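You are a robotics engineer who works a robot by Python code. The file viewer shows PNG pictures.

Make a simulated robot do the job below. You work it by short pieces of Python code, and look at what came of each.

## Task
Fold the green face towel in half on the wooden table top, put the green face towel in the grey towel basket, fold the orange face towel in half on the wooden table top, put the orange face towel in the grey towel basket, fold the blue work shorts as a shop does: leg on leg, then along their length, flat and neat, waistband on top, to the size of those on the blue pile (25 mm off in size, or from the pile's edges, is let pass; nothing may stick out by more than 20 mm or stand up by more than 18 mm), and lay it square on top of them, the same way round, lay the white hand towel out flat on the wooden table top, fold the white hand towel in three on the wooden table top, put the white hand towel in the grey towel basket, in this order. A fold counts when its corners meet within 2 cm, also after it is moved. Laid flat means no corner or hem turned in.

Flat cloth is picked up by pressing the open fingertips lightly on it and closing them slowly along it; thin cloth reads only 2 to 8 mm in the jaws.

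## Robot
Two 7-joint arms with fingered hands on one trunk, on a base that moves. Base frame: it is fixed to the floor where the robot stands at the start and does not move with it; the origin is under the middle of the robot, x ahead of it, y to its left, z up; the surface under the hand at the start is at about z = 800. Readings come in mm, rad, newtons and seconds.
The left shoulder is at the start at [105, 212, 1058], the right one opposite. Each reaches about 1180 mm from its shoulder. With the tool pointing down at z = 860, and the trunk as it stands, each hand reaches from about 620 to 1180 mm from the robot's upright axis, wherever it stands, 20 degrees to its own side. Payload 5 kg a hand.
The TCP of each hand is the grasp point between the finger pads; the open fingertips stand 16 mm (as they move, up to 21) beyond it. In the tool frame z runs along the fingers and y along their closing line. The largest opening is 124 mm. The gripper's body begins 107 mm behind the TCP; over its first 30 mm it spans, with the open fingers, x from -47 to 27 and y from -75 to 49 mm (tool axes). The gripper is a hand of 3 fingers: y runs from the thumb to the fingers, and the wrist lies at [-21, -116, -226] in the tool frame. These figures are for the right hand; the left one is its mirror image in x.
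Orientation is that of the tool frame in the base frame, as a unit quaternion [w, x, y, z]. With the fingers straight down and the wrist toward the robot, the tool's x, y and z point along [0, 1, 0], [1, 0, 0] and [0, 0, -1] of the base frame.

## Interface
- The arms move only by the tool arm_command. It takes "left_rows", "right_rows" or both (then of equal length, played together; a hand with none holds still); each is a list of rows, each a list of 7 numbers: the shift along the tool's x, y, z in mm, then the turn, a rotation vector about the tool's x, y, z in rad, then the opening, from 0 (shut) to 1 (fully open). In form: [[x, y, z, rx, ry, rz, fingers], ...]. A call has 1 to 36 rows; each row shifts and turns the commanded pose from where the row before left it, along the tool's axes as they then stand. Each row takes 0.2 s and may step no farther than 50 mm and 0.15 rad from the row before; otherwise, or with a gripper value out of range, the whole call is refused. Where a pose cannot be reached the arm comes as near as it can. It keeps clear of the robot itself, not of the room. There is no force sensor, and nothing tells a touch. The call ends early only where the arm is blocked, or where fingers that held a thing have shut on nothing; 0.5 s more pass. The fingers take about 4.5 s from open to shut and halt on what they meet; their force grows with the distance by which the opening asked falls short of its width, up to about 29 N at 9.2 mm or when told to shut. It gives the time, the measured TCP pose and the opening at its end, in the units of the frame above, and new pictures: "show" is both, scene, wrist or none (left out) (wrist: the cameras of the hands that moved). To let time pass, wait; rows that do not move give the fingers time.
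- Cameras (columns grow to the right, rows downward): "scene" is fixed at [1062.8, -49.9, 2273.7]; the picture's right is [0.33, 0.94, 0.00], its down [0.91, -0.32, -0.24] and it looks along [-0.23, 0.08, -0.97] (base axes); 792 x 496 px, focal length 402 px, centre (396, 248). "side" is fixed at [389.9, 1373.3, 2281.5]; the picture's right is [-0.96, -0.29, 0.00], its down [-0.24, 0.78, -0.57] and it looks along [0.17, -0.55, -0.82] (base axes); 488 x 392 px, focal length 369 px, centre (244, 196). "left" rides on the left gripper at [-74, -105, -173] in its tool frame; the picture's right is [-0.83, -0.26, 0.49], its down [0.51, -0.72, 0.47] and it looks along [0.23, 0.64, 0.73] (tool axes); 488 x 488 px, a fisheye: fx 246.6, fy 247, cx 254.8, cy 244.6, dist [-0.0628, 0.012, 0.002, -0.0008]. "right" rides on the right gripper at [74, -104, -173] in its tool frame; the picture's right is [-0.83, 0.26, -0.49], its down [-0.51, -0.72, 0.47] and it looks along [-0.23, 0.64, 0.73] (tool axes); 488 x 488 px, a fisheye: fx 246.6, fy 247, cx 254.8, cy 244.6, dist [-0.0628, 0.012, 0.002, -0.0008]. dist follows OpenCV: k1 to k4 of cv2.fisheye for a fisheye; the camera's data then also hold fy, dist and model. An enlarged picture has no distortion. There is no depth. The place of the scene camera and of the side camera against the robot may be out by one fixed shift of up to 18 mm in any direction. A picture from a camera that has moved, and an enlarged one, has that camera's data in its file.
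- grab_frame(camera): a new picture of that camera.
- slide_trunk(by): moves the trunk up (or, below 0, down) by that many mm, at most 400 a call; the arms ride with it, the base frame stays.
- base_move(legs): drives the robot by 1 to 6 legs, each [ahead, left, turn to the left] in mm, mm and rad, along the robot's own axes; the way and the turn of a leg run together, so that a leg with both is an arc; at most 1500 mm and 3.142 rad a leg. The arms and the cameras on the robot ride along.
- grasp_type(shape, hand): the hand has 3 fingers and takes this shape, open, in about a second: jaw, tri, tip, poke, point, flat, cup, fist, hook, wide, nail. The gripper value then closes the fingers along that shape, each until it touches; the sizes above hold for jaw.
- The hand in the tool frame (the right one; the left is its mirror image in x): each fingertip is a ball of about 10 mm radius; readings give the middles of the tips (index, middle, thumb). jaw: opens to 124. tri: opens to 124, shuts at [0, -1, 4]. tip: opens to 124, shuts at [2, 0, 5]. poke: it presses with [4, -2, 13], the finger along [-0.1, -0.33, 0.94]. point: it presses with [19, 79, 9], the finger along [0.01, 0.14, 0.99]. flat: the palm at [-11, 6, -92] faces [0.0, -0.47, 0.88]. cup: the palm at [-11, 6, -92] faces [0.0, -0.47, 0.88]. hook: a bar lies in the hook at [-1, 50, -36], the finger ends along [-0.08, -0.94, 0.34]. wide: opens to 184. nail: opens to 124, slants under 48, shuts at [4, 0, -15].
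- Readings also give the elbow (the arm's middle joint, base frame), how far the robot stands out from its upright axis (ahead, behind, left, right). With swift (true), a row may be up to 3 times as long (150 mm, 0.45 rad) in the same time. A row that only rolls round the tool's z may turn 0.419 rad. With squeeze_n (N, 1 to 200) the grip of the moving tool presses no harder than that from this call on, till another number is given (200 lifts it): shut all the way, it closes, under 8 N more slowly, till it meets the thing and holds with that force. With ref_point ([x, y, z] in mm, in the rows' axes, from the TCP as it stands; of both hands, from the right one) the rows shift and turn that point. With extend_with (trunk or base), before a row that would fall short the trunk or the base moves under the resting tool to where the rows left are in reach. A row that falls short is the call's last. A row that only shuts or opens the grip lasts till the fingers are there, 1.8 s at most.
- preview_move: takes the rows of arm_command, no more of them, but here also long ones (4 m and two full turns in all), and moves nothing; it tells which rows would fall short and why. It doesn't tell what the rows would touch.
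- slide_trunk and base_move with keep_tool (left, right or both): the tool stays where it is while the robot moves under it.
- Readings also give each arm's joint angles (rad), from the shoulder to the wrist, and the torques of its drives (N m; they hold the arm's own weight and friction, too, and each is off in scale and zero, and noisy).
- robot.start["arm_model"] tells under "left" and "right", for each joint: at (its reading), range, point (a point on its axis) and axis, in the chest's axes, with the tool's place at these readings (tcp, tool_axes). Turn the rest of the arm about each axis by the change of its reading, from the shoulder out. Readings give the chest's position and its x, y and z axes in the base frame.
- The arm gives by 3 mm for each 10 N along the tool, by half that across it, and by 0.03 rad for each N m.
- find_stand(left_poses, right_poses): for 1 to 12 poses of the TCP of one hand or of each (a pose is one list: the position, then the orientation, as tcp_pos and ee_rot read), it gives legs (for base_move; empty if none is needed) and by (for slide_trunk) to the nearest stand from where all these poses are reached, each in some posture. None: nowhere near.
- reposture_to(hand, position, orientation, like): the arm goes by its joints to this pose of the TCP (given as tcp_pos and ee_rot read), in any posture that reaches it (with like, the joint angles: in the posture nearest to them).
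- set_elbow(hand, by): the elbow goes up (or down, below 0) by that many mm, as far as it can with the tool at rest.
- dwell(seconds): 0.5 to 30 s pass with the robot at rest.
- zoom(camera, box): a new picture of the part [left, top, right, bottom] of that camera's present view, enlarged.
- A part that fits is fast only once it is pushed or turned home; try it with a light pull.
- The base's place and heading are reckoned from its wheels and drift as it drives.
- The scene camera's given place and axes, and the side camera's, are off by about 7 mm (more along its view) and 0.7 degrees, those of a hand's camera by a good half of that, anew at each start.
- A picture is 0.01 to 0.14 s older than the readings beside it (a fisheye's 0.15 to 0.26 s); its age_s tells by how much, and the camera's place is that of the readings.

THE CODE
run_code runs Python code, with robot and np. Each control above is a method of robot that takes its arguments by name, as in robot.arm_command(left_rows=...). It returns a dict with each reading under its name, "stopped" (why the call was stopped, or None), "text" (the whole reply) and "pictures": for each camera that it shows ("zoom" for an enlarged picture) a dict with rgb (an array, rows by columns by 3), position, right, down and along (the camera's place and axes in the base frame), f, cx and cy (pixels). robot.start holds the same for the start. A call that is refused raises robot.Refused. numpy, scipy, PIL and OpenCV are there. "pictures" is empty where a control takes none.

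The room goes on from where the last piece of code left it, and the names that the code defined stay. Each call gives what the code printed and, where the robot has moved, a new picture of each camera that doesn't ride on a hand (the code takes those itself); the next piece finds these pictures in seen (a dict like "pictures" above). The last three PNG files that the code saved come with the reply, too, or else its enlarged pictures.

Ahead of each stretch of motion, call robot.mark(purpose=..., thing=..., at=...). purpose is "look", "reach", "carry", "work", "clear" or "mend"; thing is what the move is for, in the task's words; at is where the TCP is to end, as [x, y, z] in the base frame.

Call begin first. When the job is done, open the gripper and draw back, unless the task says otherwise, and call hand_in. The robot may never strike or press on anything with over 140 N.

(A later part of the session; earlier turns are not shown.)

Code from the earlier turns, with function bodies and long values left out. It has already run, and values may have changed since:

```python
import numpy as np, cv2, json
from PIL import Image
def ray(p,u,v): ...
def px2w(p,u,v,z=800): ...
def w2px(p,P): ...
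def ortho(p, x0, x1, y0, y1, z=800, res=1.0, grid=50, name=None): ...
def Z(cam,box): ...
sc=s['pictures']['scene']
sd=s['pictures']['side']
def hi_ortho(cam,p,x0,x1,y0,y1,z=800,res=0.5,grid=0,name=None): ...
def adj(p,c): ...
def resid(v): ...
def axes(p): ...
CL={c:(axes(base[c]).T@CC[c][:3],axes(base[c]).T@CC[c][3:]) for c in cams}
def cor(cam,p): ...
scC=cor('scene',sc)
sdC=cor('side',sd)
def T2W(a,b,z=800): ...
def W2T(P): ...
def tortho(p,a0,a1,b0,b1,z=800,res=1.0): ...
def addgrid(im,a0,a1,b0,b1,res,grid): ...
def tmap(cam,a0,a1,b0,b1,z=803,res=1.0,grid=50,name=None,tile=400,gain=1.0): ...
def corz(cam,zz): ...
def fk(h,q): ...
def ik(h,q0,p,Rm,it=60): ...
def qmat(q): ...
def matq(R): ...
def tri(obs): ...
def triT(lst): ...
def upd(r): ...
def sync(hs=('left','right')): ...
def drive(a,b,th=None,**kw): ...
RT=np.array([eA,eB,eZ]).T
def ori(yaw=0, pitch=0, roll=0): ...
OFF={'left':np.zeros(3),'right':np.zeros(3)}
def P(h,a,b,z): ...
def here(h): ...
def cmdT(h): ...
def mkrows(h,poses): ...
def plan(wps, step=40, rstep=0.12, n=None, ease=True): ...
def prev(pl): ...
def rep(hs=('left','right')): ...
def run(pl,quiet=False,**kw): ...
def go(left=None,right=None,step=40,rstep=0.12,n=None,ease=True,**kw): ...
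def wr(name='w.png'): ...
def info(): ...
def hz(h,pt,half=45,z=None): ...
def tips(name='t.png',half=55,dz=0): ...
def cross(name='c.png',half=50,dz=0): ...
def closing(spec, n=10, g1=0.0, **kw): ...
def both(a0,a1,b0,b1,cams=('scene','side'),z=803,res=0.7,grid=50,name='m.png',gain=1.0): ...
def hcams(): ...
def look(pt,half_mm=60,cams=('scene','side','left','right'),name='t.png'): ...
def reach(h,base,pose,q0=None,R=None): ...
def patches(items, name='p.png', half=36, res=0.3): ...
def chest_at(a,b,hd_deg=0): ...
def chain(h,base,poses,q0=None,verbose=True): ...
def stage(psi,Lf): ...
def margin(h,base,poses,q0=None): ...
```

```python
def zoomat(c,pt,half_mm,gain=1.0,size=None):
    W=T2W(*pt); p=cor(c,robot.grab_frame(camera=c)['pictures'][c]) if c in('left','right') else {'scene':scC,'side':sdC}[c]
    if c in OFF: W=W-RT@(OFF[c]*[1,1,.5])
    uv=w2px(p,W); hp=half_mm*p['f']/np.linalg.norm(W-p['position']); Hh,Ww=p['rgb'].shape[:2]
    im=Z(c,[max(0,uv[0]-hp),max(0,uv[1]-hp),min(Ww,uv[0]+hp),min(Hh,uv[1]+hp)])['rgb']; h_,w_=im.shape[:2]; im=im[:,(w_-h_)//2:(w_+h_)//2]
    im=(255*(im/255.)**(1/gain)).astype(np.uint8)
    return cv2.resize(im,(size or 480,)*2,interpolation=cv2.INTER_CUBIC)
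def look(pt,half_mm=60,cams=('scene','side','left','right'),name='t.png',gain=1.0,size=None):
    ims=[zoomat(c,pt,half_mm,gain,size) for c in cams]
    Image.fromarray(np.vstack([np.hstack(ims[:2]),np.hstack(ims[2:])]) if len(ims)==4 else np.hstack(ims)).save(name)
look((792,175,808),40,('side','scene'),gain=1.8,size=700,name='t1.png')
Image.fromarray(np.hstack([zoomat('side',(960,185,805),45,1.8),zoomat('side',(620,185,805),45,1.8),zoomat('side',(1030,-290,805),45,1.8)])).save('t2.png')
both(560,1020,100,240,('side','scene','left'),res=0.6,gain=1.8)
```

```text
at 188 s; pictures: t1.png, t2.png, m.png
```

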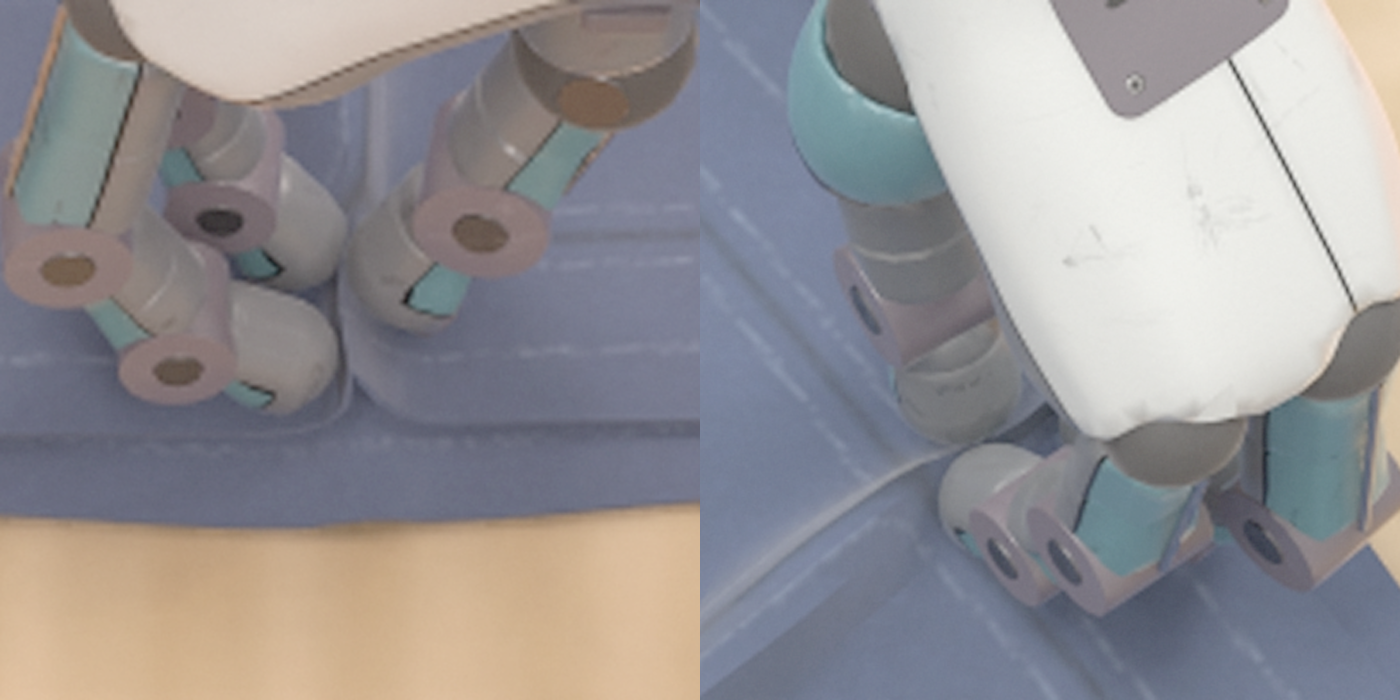

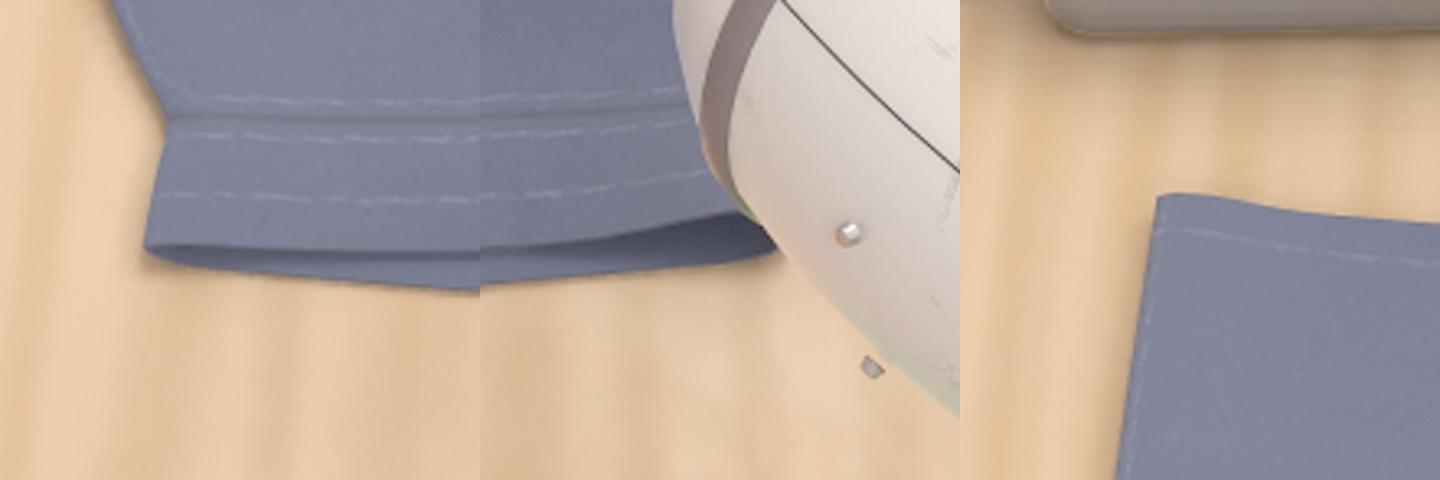

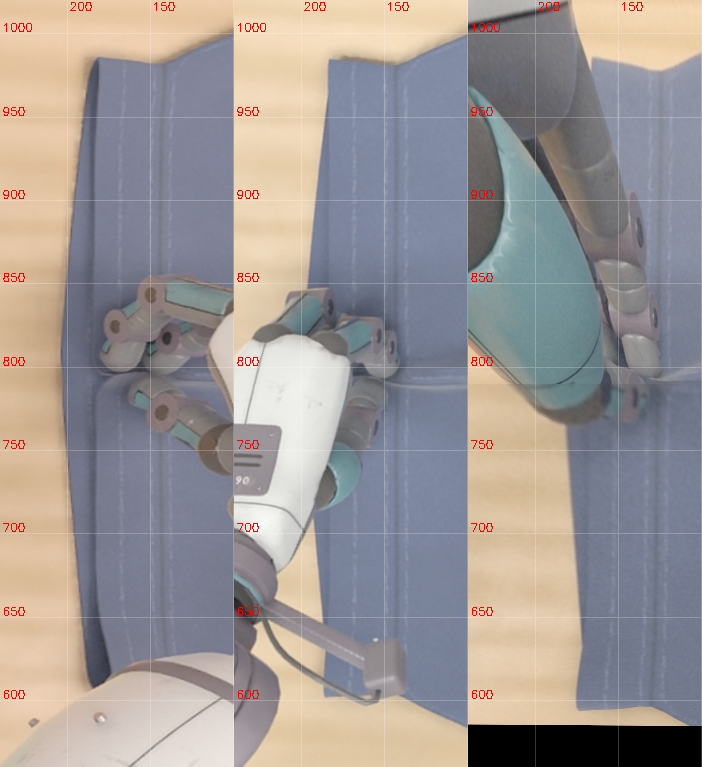

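```python
robot.mark(purpose='mend',thing='blue work shorts',at=T2W(792,195,812).tolist())
closing({'left':(792,156,814)},n=8,g1=0.33,quiet=True)
Y=ori(6,2)
go(left=[(792,160,830),(792,190,832,Y),(792,195,824,Y),(792,195,811.5,Y)],step=14,quiet=True); info()
look((792,190,808),50,('side','scene','left'),gain=1.8,name='t1.png')
```

```text
left dz 2.8 at [791.37 194.28 814.3 ] w 39.2 tips [[-8.4, 29.7, 5.2], [16.0, 30.3, 4.9], [0.8, -30.8, 3.1]] tau [13.46, 9.58, 16.09, -1.72, -0.53, 0.89]
right dz 4.7 at [ 791.74 -254.35  814.7 ] w 9.5 tips [[8.3, 12.2, 4.1], [-15.1, 11.1, 3.0], [1.0, -9.5, 2.0]] tau [40.21, -0.8, 14.72, 0.5, -0.52, 0.08]
at 192 s; pictures: scene, side, t1.png
```

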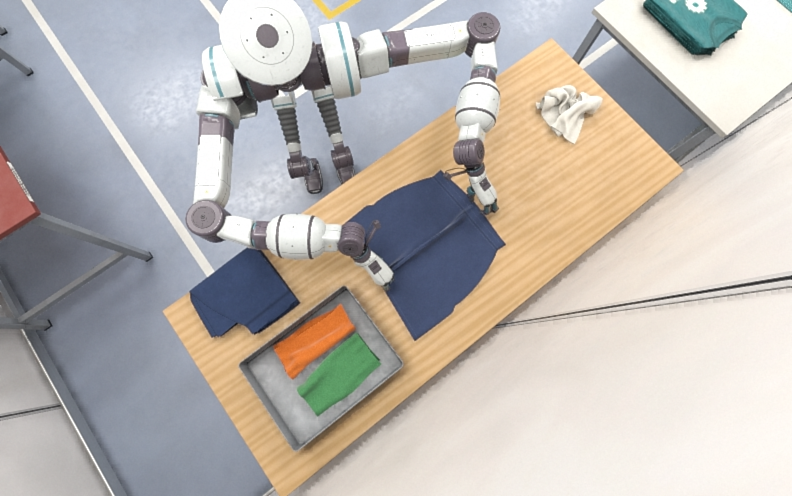

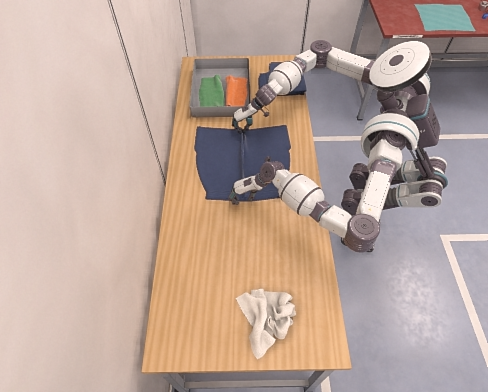

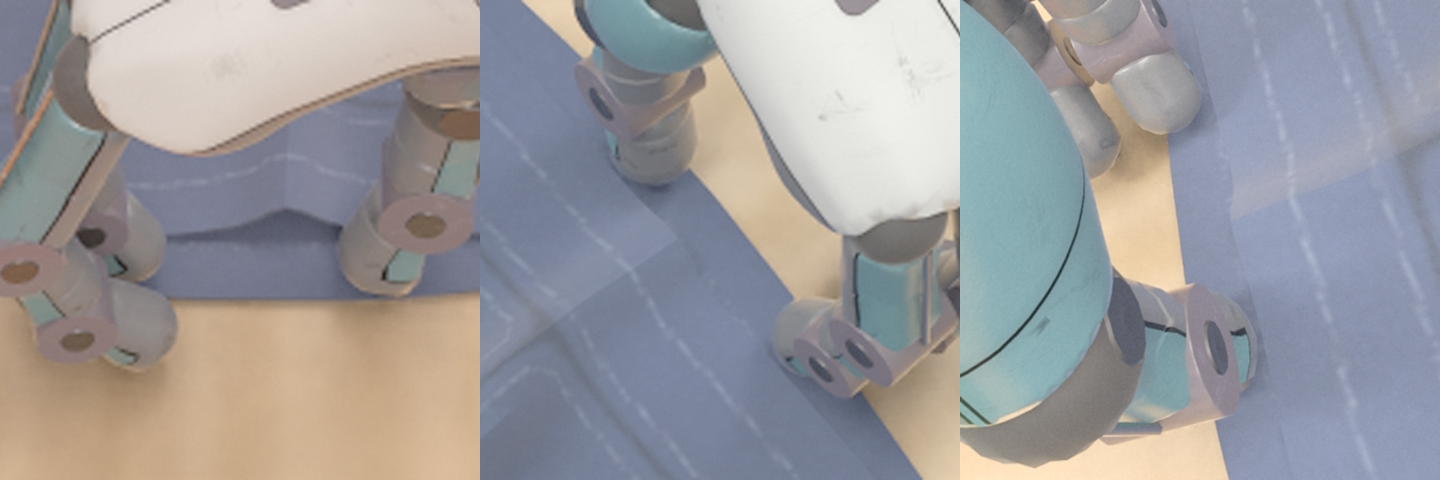

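```python
closing({'left':(792,193,809)},n=10,quiet=True,squeeze_n=14); info()
look((792,190,810),50,('side','scene','left'),gain=1.8,name='t1.png'); both(560,1020,100,240,('side','scene','left'),res=0.6,gain=1.8)
```

```text
left dz 3.3 at [791.85 192.14 812.3 ] w 5.7 tips [[-8.3, 11.9, 4.5], [15.9, 7.0, 2.7], [-0.5, -6.7, 0.5]] tau [13.15, 8.84, 15.47, -2.08, -0.57, 0.64]
right dz 4.7 at [ 791.94 -254.41  814.7 ] w 9.5 tips [[8.3, 12.2, 4.1], [-15.1, 11.1, 3.0], [1.0, -9.5, 2.0]] tau [40.0, 0.52, 13.74, 0.09, -0.23, -0.03]
at 195 s; pictures: scene, side, t1.png, m.png
```

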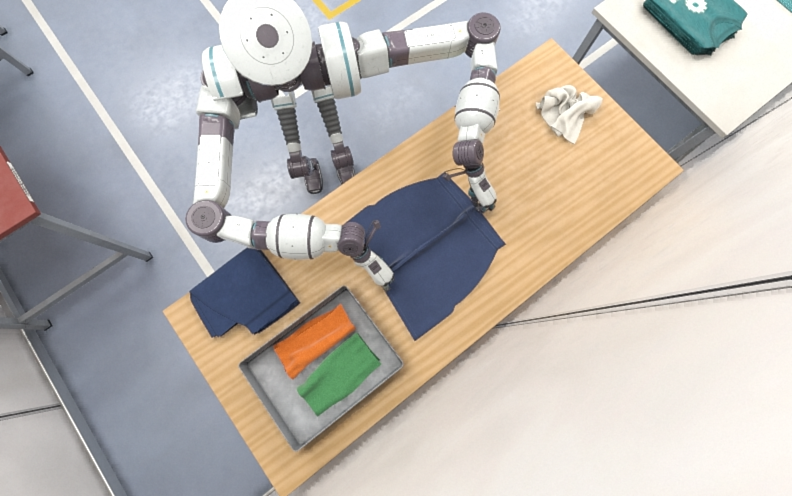

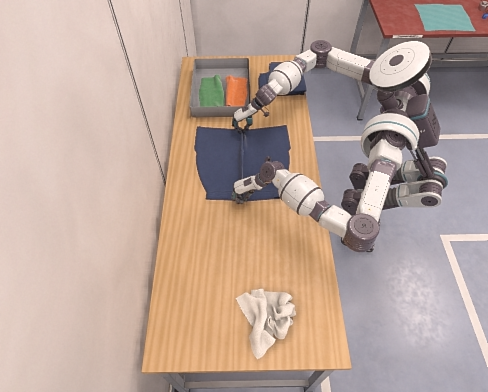

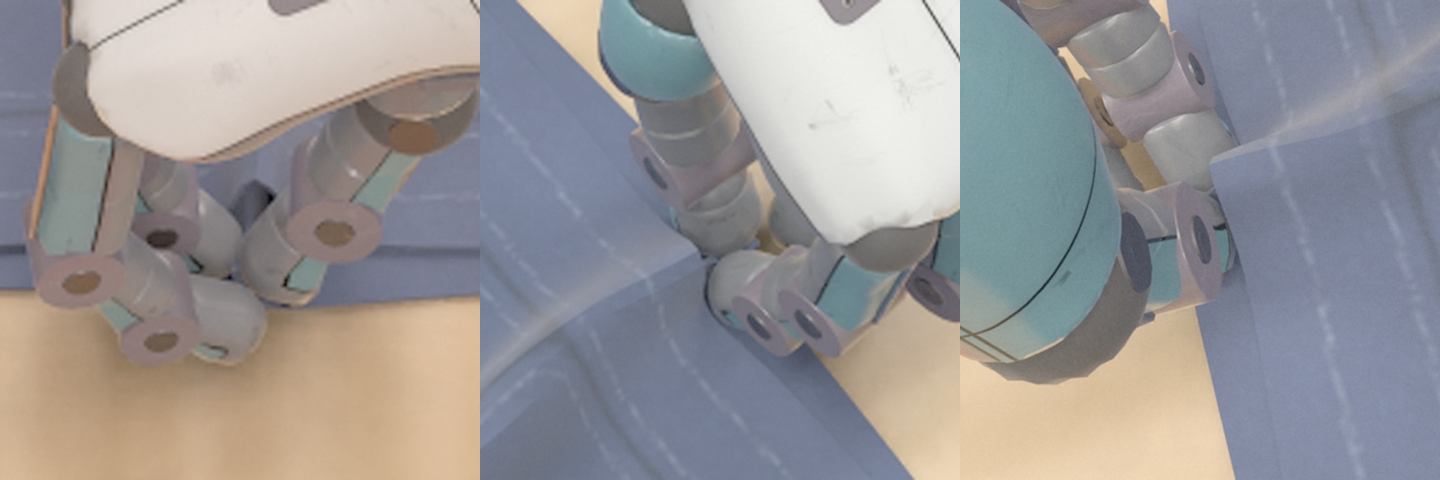

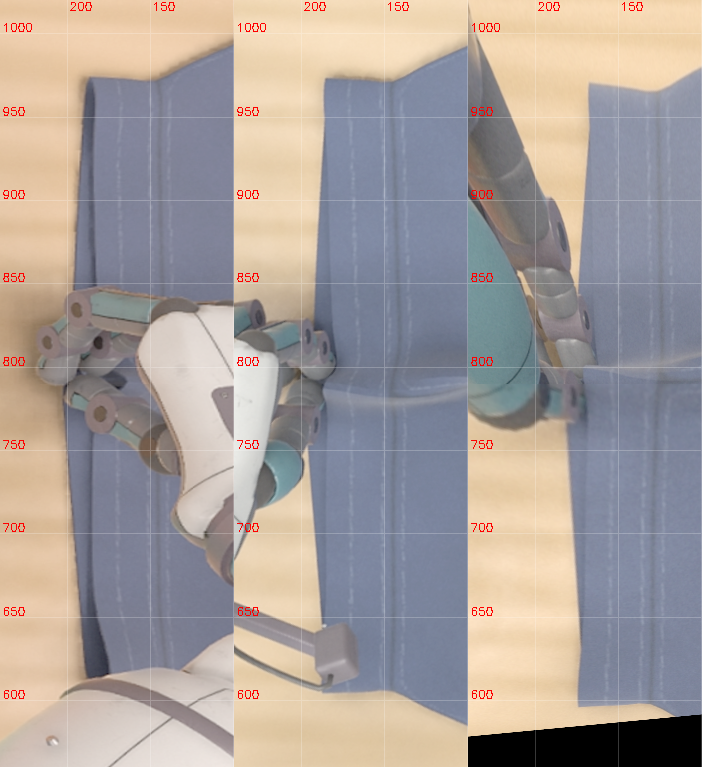

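```python
robot.mark(purpose='work',thing='blue work shorts',at=T2W(792,190,1120).tolist())
go(left=[(792,192,835),(792,191,915,ori(4,0))],right=[(792,-254,830),(792,-253,895,ori(0,0))],step=15,quiet=True); info()
look((792,190,890),70,('side','scene','left'),gain=1.6,name='t1.png'); look((792,-254,870),80,('side','scene','right'),gain=1.6,name='t2.png')
```

```text
left dz 0.2 at [792.58 190.13 915.2 ] w 3.5 tips [[-7.7, 10.6, 4.9], [16.0, 5.9, 1.6], [0.4, -6.0, 1.6]] tau [16.7, 13.02, 18.55, -3.28, -0.98, 1.23]
right dz -1.0 at [ 792.36 -253.39  894.  ] w 7.8 tips [[8.8, 11.4, 4.2], [-14.6, 10.2, 2.7], [0.7, -8.3, 1.6]] tau [46.83, 0.77, 19.5, -1.4, -1.23, 0.85]
at 199 s; pictures: scene, side, t1.png, t2.png
```

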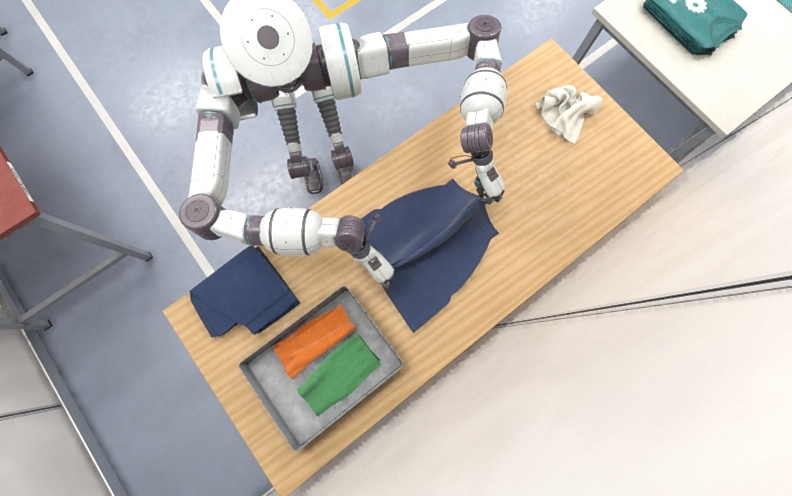

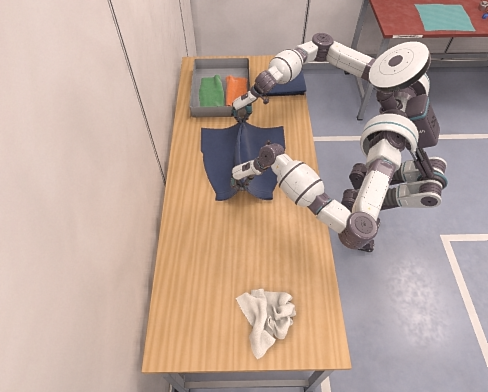

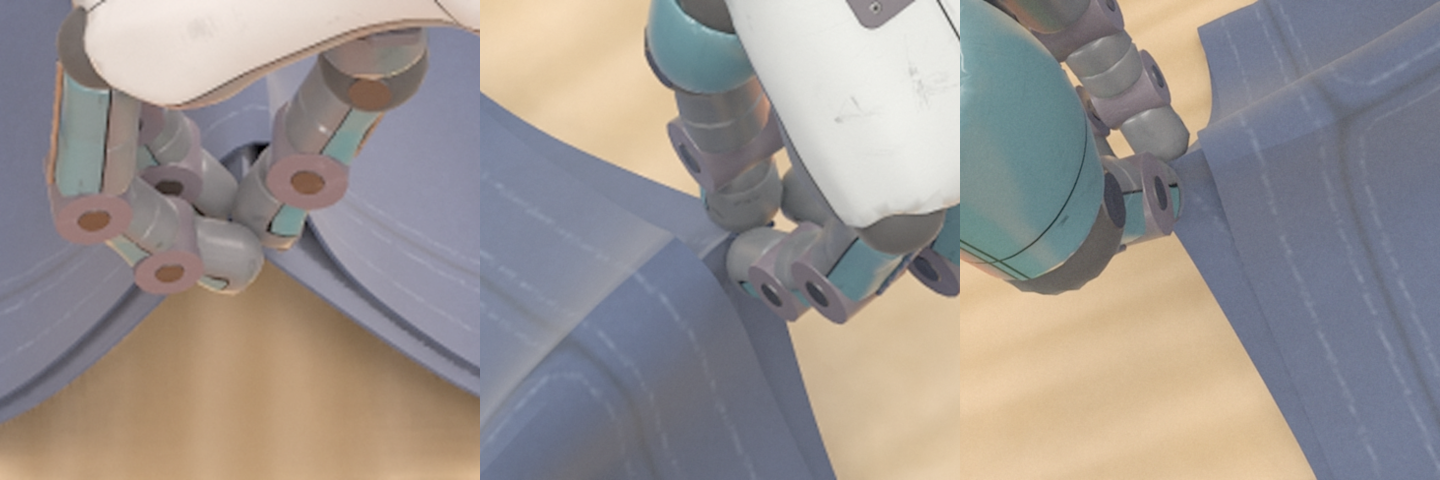

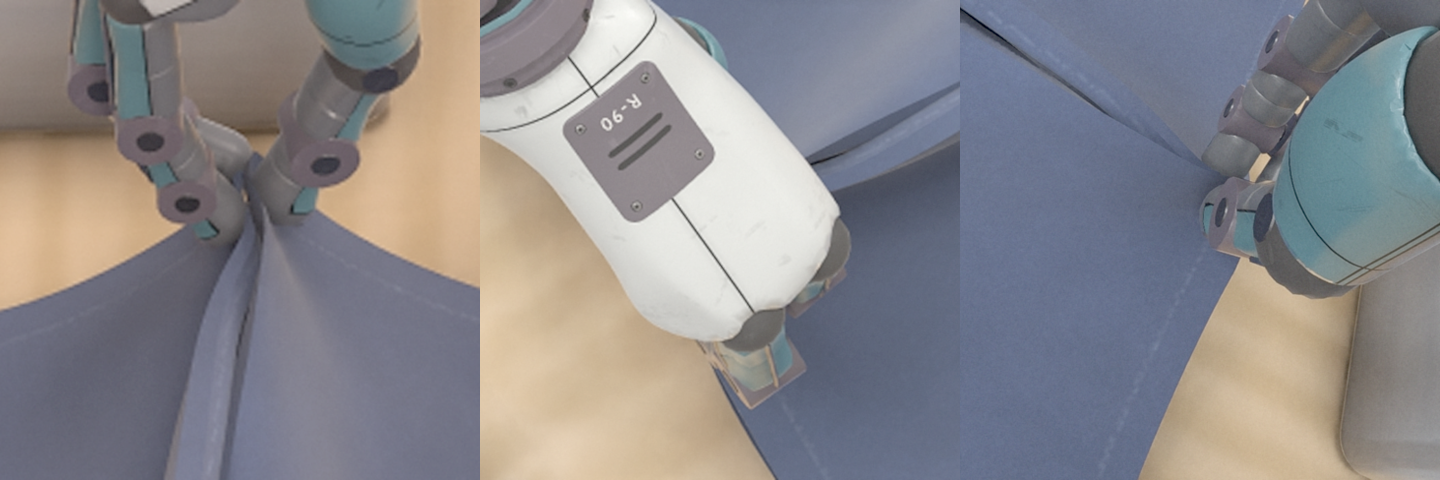

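```python
look((793,188,908),28,('side','scene','left','right'),gain=1.6,name='t1.png')
```

```text
at 199 s; pictures: t1.png
```

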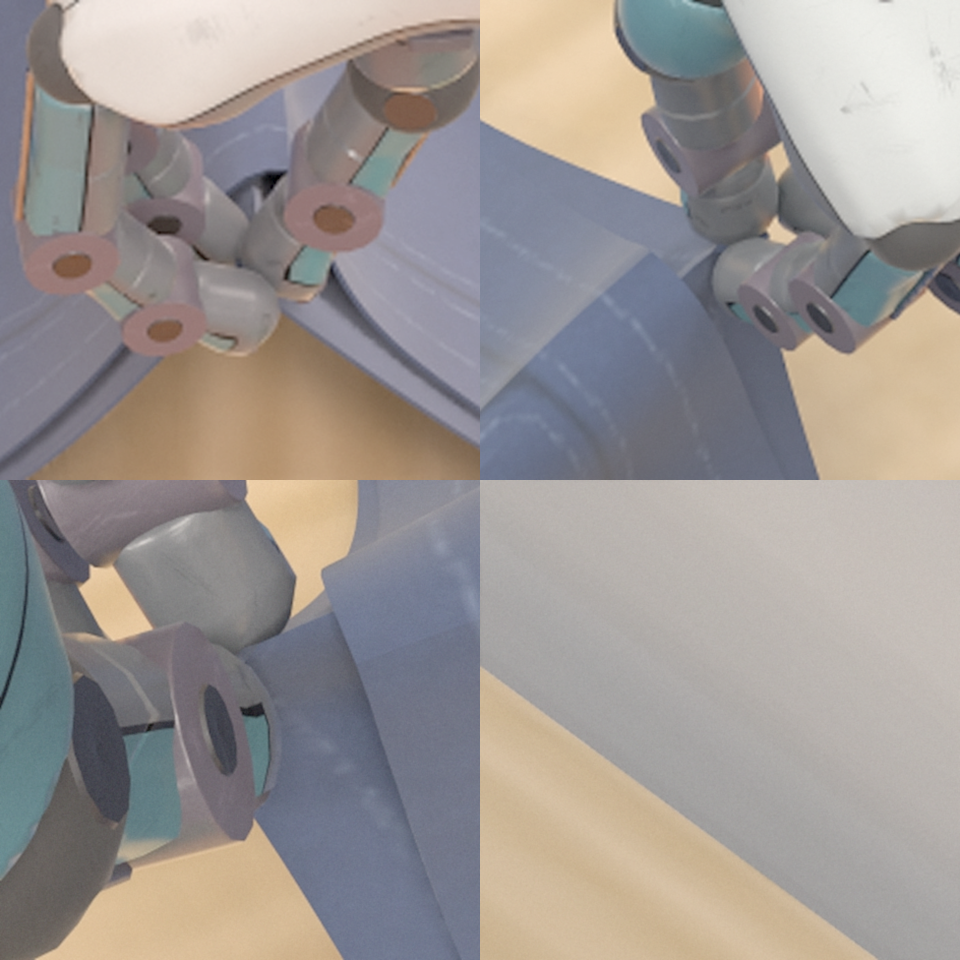

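```python
robot.mark(purpose='mend',thing='blue work shorts',at=T2W(792,163,826).tolist())
go(left=[(792,188,856,ori(0,1))],right=[(792,-253,862)],step=15,quiet=True)
closing({'left':(792,188,856)},n=8,g1=0.42,quiet=True); info()
look((792,180,830),70,('side','scene','left'),gain=1.6,name='t1.png')
```

```text
left dz 0.3 at [792.53 187.94 856.3 ] w 52.4 tips [[-9.5, 36.5, 4.7], [16.3, 36.6, 5.0], [-0.3, -36.5, 3.4]] tau [15.54, 9.11, 18.06, -1.91, -0.82, 1.53]
right dz -0.5 at [ 792.42 -253.52  861.5 ] w 4.6 tips [[8.5, 10.7, 4.9], [-15.2, 8.9, 3.5], [1.4, -8.4, 2.0]] tau [45.35, -0.58, 18.21, -0.92, -1.02, 0.75]
at 204 s; pictures: scene, side, t1.png
```

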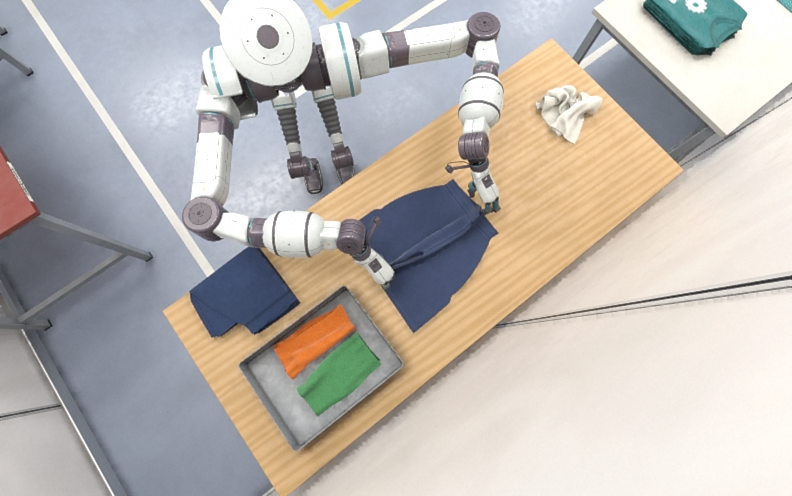

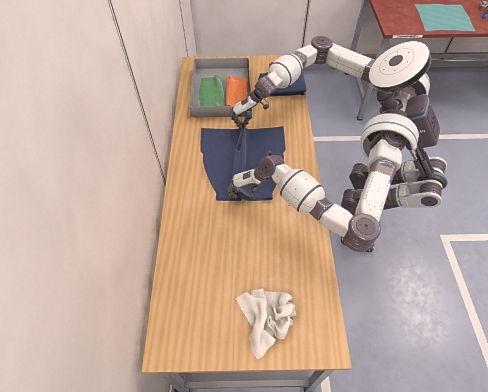

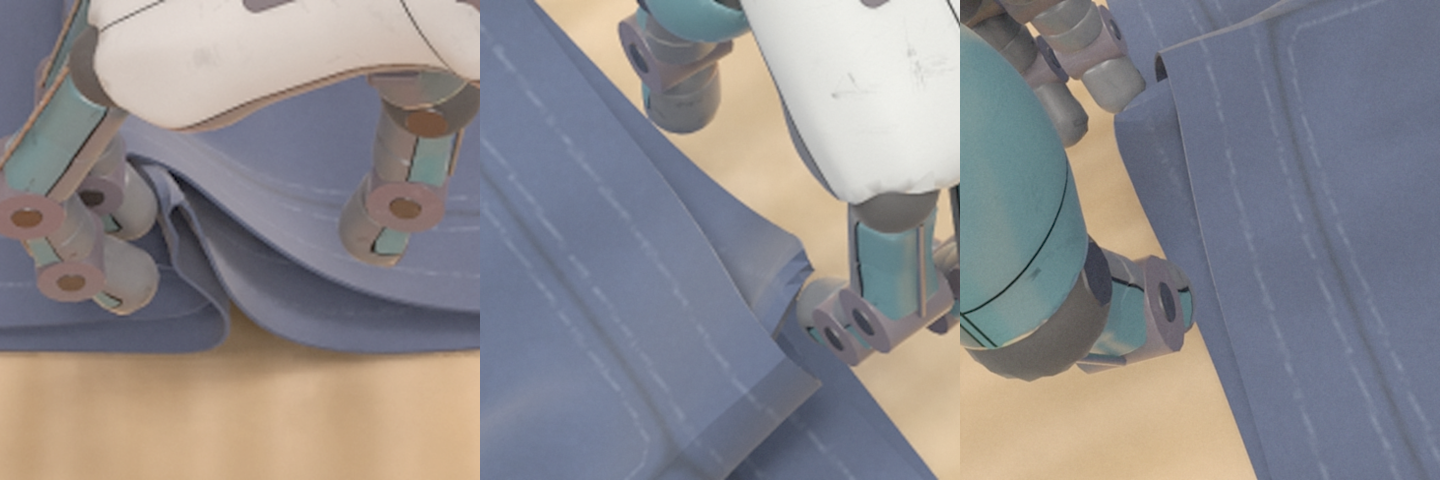

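```python
go(left=[(797,192,852,ori(0,1),0.72),(797,180,842,None,0.72),(797,163,836,None,0.72)],n=13,quiet=True); info()
look((800,170,835),70,('side','scene','left'),gain=1.6,name='t1.png'); look((792,-254,852),35,('side','left','right'),gain=1.6,name='t2.png')
```

```text
left dz -0.4 at [797.81 162.93 835.6 ] w 87.4 tips [[-9.3, 54.4, 5.0], [15.7, 54.0, 5.3], [-0.4, -54.6, 2.5]] tau [16.44, 8.25, 18.09, -1.92, -0.88, 1.32]
right dz -0.5 at [ 792.42 -253.52  861.5 ] w 4.6 tips [[8.5, 10.7, 4.9], [-15.2, 8.9, 3.5], [1.4, -8.4, 2.0]] tau [45.88, -0.46, 18.79, -1.41, -1.19, 0.9]
Traceback (most recent call last):
  File "code72", line 3, in <module>
    look((800,170,835),70,('side','scene','left'),gain=1.6,name='t1.png'); look((792,-254,852),35,('side','left','right'),gain=1.6,name='t2.png')
                                                                           ~~~~^^^^^^^^^^^^^^^^^^^^^^^^^^^^^^^^^^^^^^^^^^^^^^^^^^^^^^^^^^^^^^^^^^
  File "code66", line 10, in look
    ims=[zoomat(c,pt,half_mm,gain,size) for c in cams]
         ~~~~~~^^^^^^^^^^^^^^^^^^^^^^^^
  File "code66", line 6, in zoomat
    im=Z(c,[max(0,uv[0]-hp),max(0,uv[1]-hp),min(Ww,uv[0]+hp),min(Hh,uv[1]+hp)])['rgb']; h_,w_=im.shape[:2]; im=im[:,(w_-h_)//2:(w_+h_)//2]
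       ~^^^^^^^^^^^^^^^^^^^^^^^^^^^^^^^^^^^^^^^^^^^^^^^^^^^^^^^^^^^^^^^^^^^^^^^
  File "code2", line 45, in Z
    r=robot.zoom(camera=cam,box=[int(b) for b in box]); return r['pictures']['zoom']
Refused: 502 is not a number from 0 to 488
at 207 s; pictures: scene, side, t1.png
```

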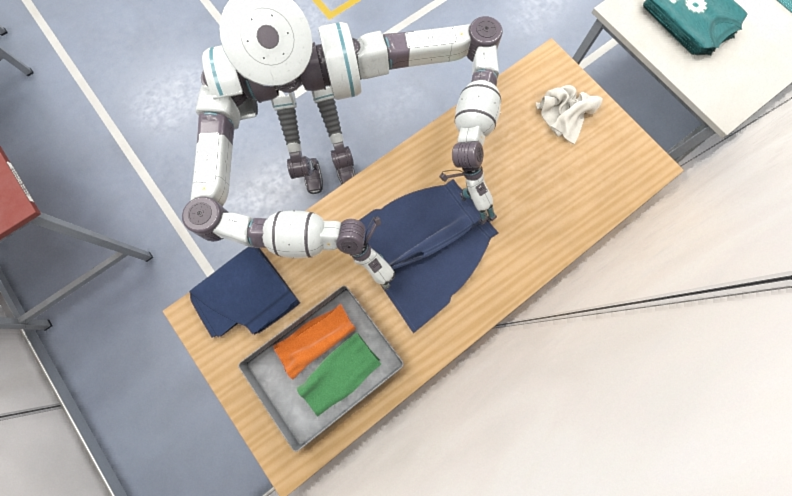

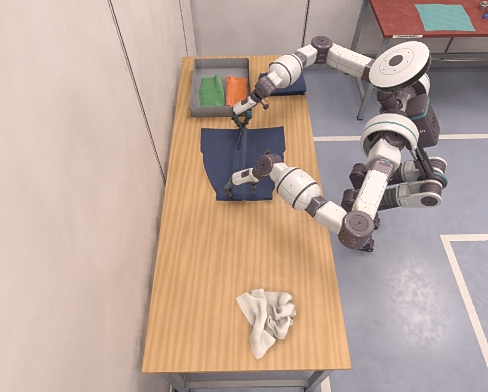

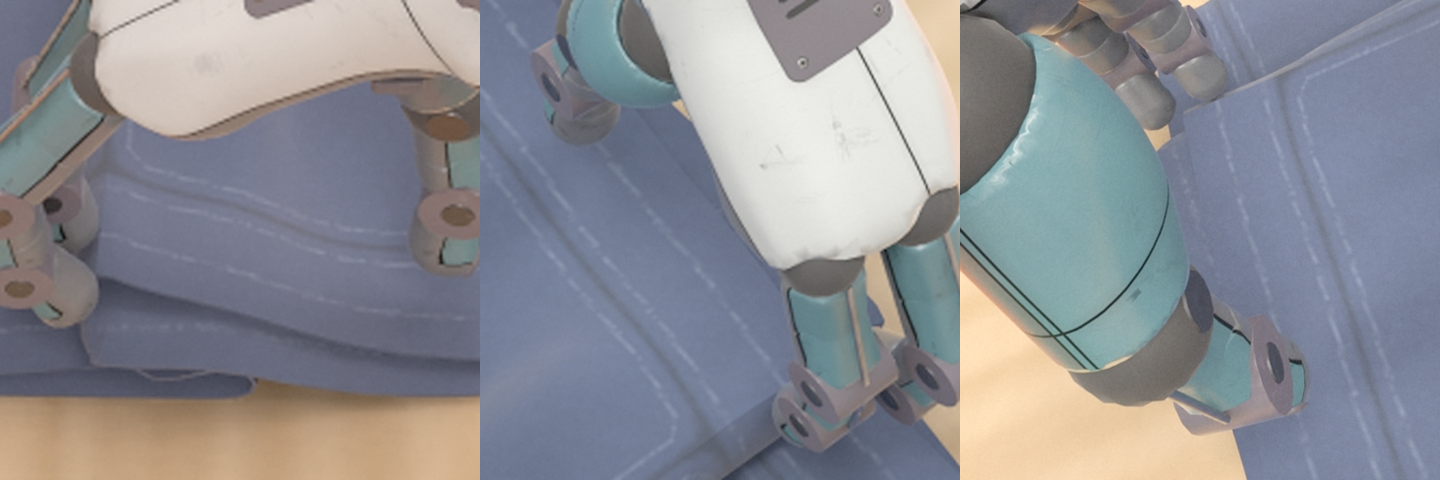

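```python
LK={}
def zoomat(c,pt,half_mm,gain=1.0,size=None):
    size=size or 480
    W=T2W(*pt); raw=robot.grab_frame(camera=c)['pictures'][c] if c in OFF else base0[c]
    p=cor(c,raw); sh=RT@(OFF[c]*[1,1,.5]) if c in OFF else np.zeros(3)
    uv=w2px(p,W-sh); hp=half_mm*p['f']/np.linalg.norm(W-sh-p['position']); Hh,Ww=p['rgb'].shape[:2]
    box=[max(0,uv[0]-hp),max(0,uv[1]-hp),min(Ww,uv[0]+hp),min(Hh,uv[1]+hp)]
    if box[2]-box[0]<4 or box[3]-box[1]<4: return np.zeros((size,size,3),np.uint8)
    zz=Z(c,box); A=axes(raw); q=adj(zz,np.r_[A@CL[c][0],A@CL[c][1]]); q['position']=q['position']+sh
    im=zz['rgb']; h_,w_=im.shape[:2]; x0=(w_-h_)//2; im=im[:,x0:x0+h_]; k=size/h_
    q=dict(q,f=q['f']*k,cx=(q['cx']-x0+.5)*k-.5,cy=(q['cy']+.5)*k-.5); q.pop('rgb'); q.pop('fy',None); LK[c]=q
    im=(255*(im/255.)**(1/gain)).astype(np.uint8)
    return cv2.resize(im,(size,size),interpolation=cv2.INTER_CUBIC)
base0={'scene':sc,'side':sd}
def T3(**px):
    ob=[(LK[c],)+tuple(uv) for c,uv in px.items()]; X=tri(ob)
    return W2T(X).round(1),[round(float(np.linalg.norm(np.cross(X-p['position'],ray(p,u,v_)))),1) for p,u,v_ in ob]
def Tz(c,u,v_,z=803): return W2T(px2w(LK[c],u,v_,z)).round(1)
look((792,-254,852),35,('side','right'),gain=1.6,name='t2.png')
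look((830,180,825),45,('side','left','right'),gain=1.6,name='t1.png')
```

```text
at 207 s; pictures: t2.png, t1.png
```

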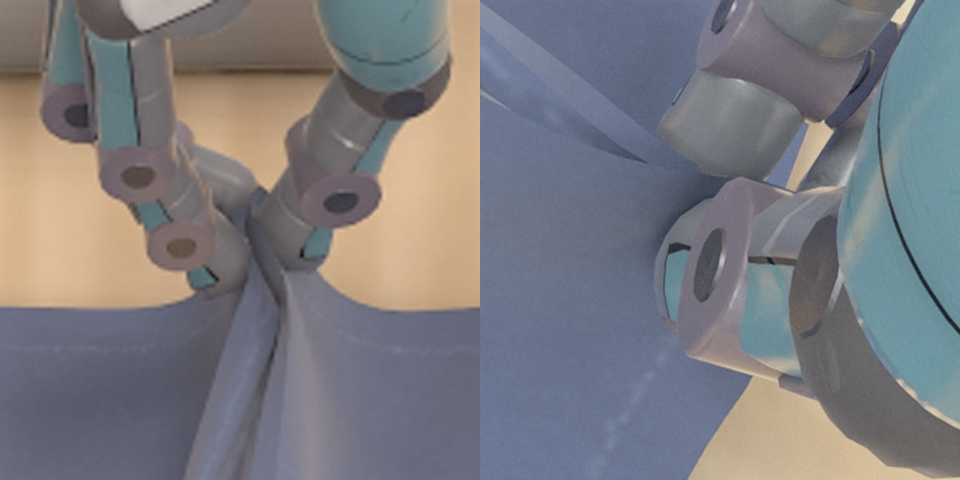

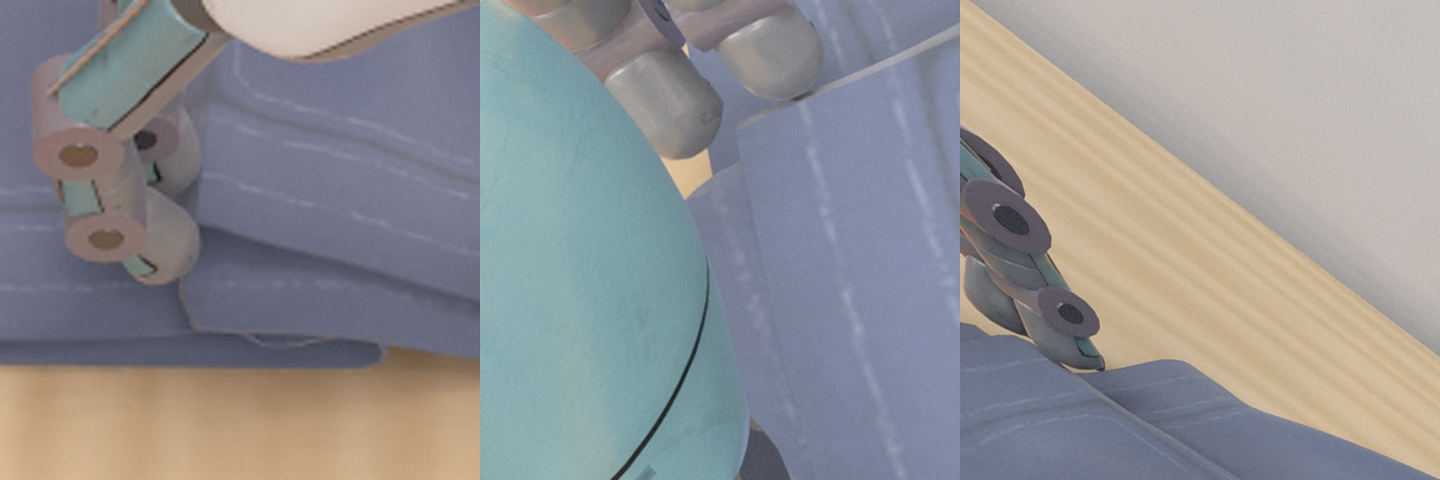

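```python
print('front apex',T3(side=(203,228),left=(258,126)))
print('back apex at front edge',T3(side=(182,283),left=(255,166)))
print('back apex corner on z=815',Tz('side',193,328,815),'crease',Tz('side',385,355,804))
info()
both(620,980,-320,230,('scene','side'),res=0.8,gain=1.7)
```

```text
front apex (array([844.9, 171.9, 828.3]), [3.8, 3.8])
back apex at front edge (array([849.3, 180.2, 814.8]), [2.1, 2.1])
back apex corner on z=815 [844.8 195.5 815. ] crease [798.  196.7 804. ]
left dz -0.4 at [797.81 162.93 835.6 ] w 87.4 tips [[-9.3, 54.4, 5.0], [15.7, 54.0, 5.3], [-0.4, -54.6, 2.5]] tau [16.44, 8.25, 18.09, -1.92, -0.88, 1.32]
right dz -0.5 at [ 792.42 -253.52  861.5 ] w 4.6 tips [[8.5, 10.7, 4.9], [-15.2, 8.9, 3.5], [1.4, -8.4, 2.0]] tau [45.88, -0.46, 18.79, -1.41, -1.19, 0.9]
at 207 s; pictures: m.png
```

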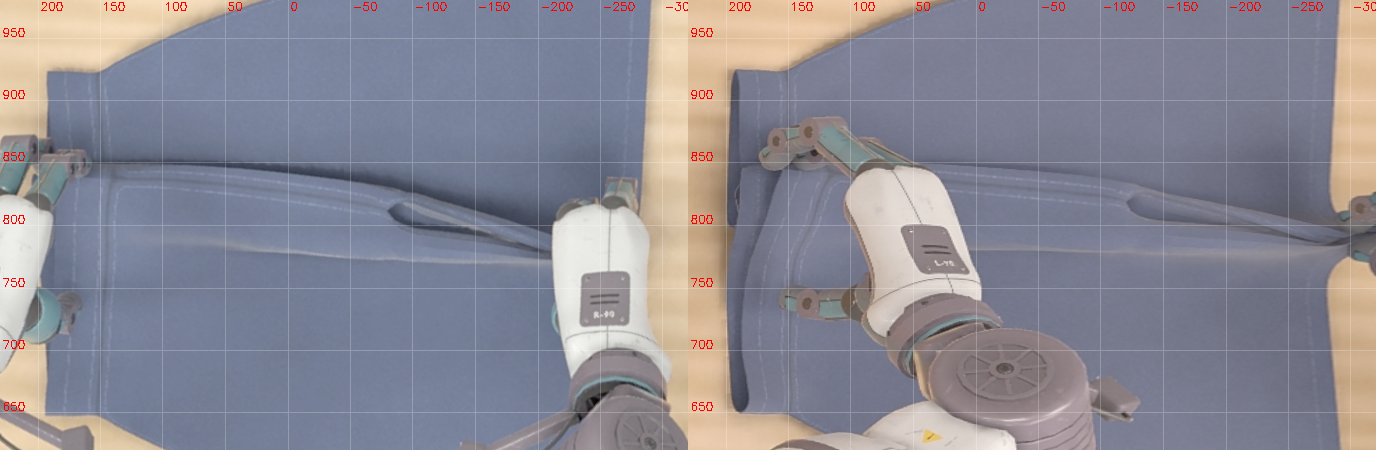

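```python
robot.mark(purpose='mend',thing='blue work shorts',at=T2W(819,160,818).tolist())
Y=ori(0,-1.5)
go(left=[(815,161,846,Y,0.56),(838,160,844,Y,0.36),(839,160,832,Y,0.34),(839,160,818,Y,0.34)],n=14,quiet=True); info()
look((835,172,820),50,('side','left','right'),gain=1.6,name='t1.png')
```

```text
left dz 2.3 at [840.13 159.56 820.3 ] w 44.0 tips [[-8.0, 30.9, 4.7], [14.3, 30.9, 4.9], [-0.1, -30.9, 2.4]] tau [17.7, 8.27, 16.77, -2.58, -0.41, 0.93]
right dz -0.4 at [ 792.17 -253.65  861.6 ] w 4.6 tips [[8.5, 10.7, 4.9], [-15.2, 8.9, 3.5], [1.4, -8.4, 2.0]] tau [46.23, 0.51, 19.07, -0.3, -0.89, 0.73]
at 210 s; pictures: scene, side, t1.png
```

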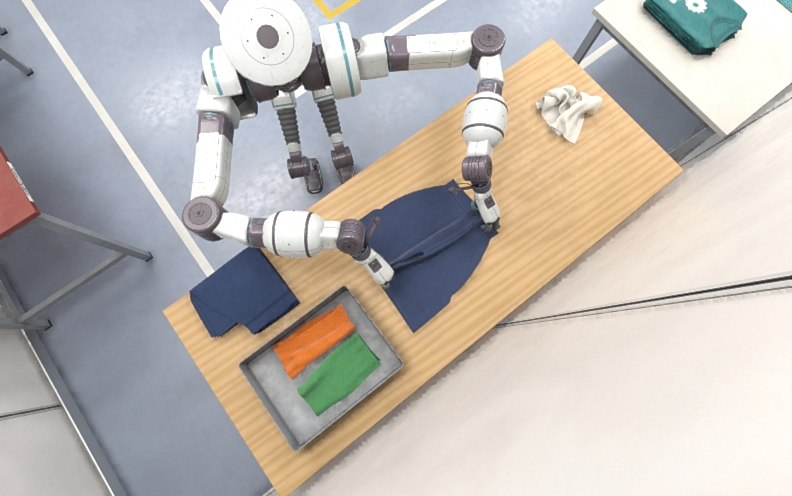

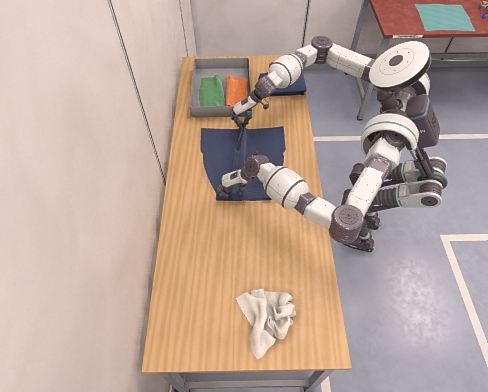

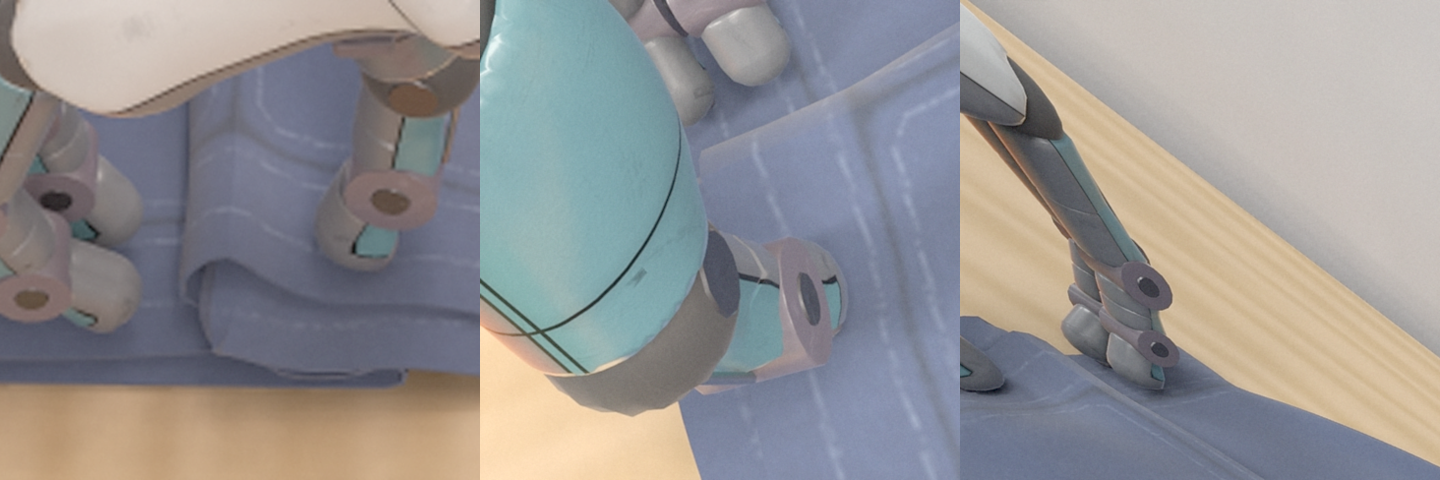

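```python
closing({'left':(821,160,817)},n=11,quiet=True,squeeze_n=14); info()
look((822,172,820),50,('side','left','right'),gain=1.6,name='t1.png')
```

```text
left dz 3.7 at [822.26 159.38 820.7 ] w 0.0 tips [[-8.5, 9.2, 6.8], [15.4, 9.1, 6.1], [-0.5, -10.9, 4.5]] tau [14.79, 8.04, 14.77, -1.66, -0.16, 0.35]
right dz -0.1 at [ 791.86 -253.65  861.9 ] w 4.6 tips [[8.5, 10.7, 4.9], [-15.2, 8.9, 3.5], [1.4, -8.4, 2.0]] tau [45.81, -0.86, 17.54, -0.95, -1.22, 1.0]
at 214 s; pictures: scene, side, t1.png
```

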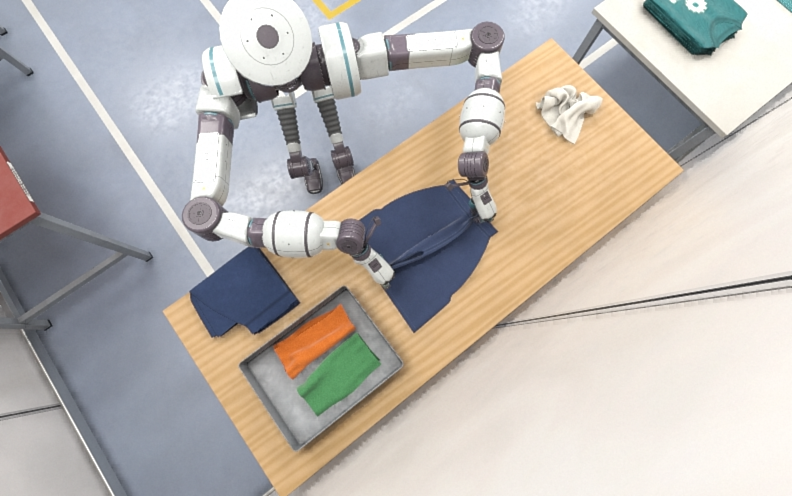

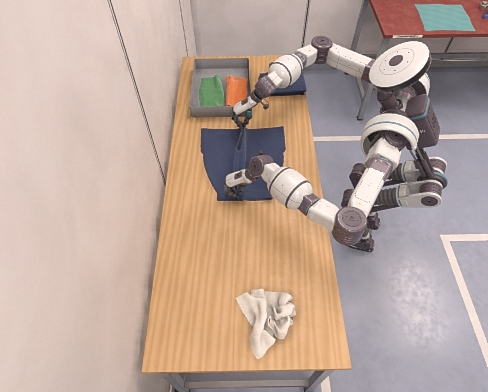

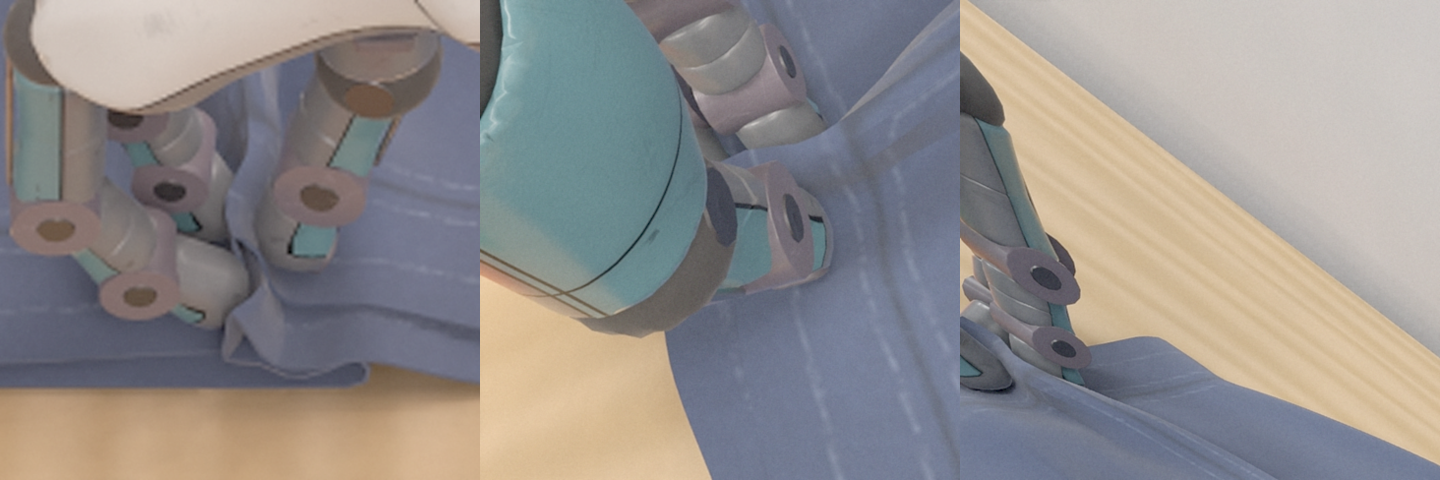

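```python
robot.mark(purpose='work',thing='blue work shorts',at=T2W(792,160,1110).tolist())
go(left=[(816,160,845,ori(0,0)),(792,159,915)],right=[(792,-253,868),(792,-253,895)],step=15,quiet=True); info()
look((795,172,895),60,('side','left','scene'),gain=1.6,name='t1.png')
```

```text
left dz 0.5 at [793.13 158.   915.5 ] w 0.0 tips [[-8.5, 9.2, 6.8], [14.4, 6.5, 5.8], [0.3, -12.9, 4.9]] tau [17.63, 13.5, 18.6, -4.01, -0.91, 1.26]
right dz -0.5 at [ 792.32 -253.17  894.5 ] w 4.6 tips [[8.5, 10.7, 4.9], [-15.2, 8.9, 3.5], [1.4, -8.4, 2.0]] tau [45.83, 0.29, 18.62, -1.69, -1.1, 0.92]
at 216 s; pictures: scene, side, t1.png
```

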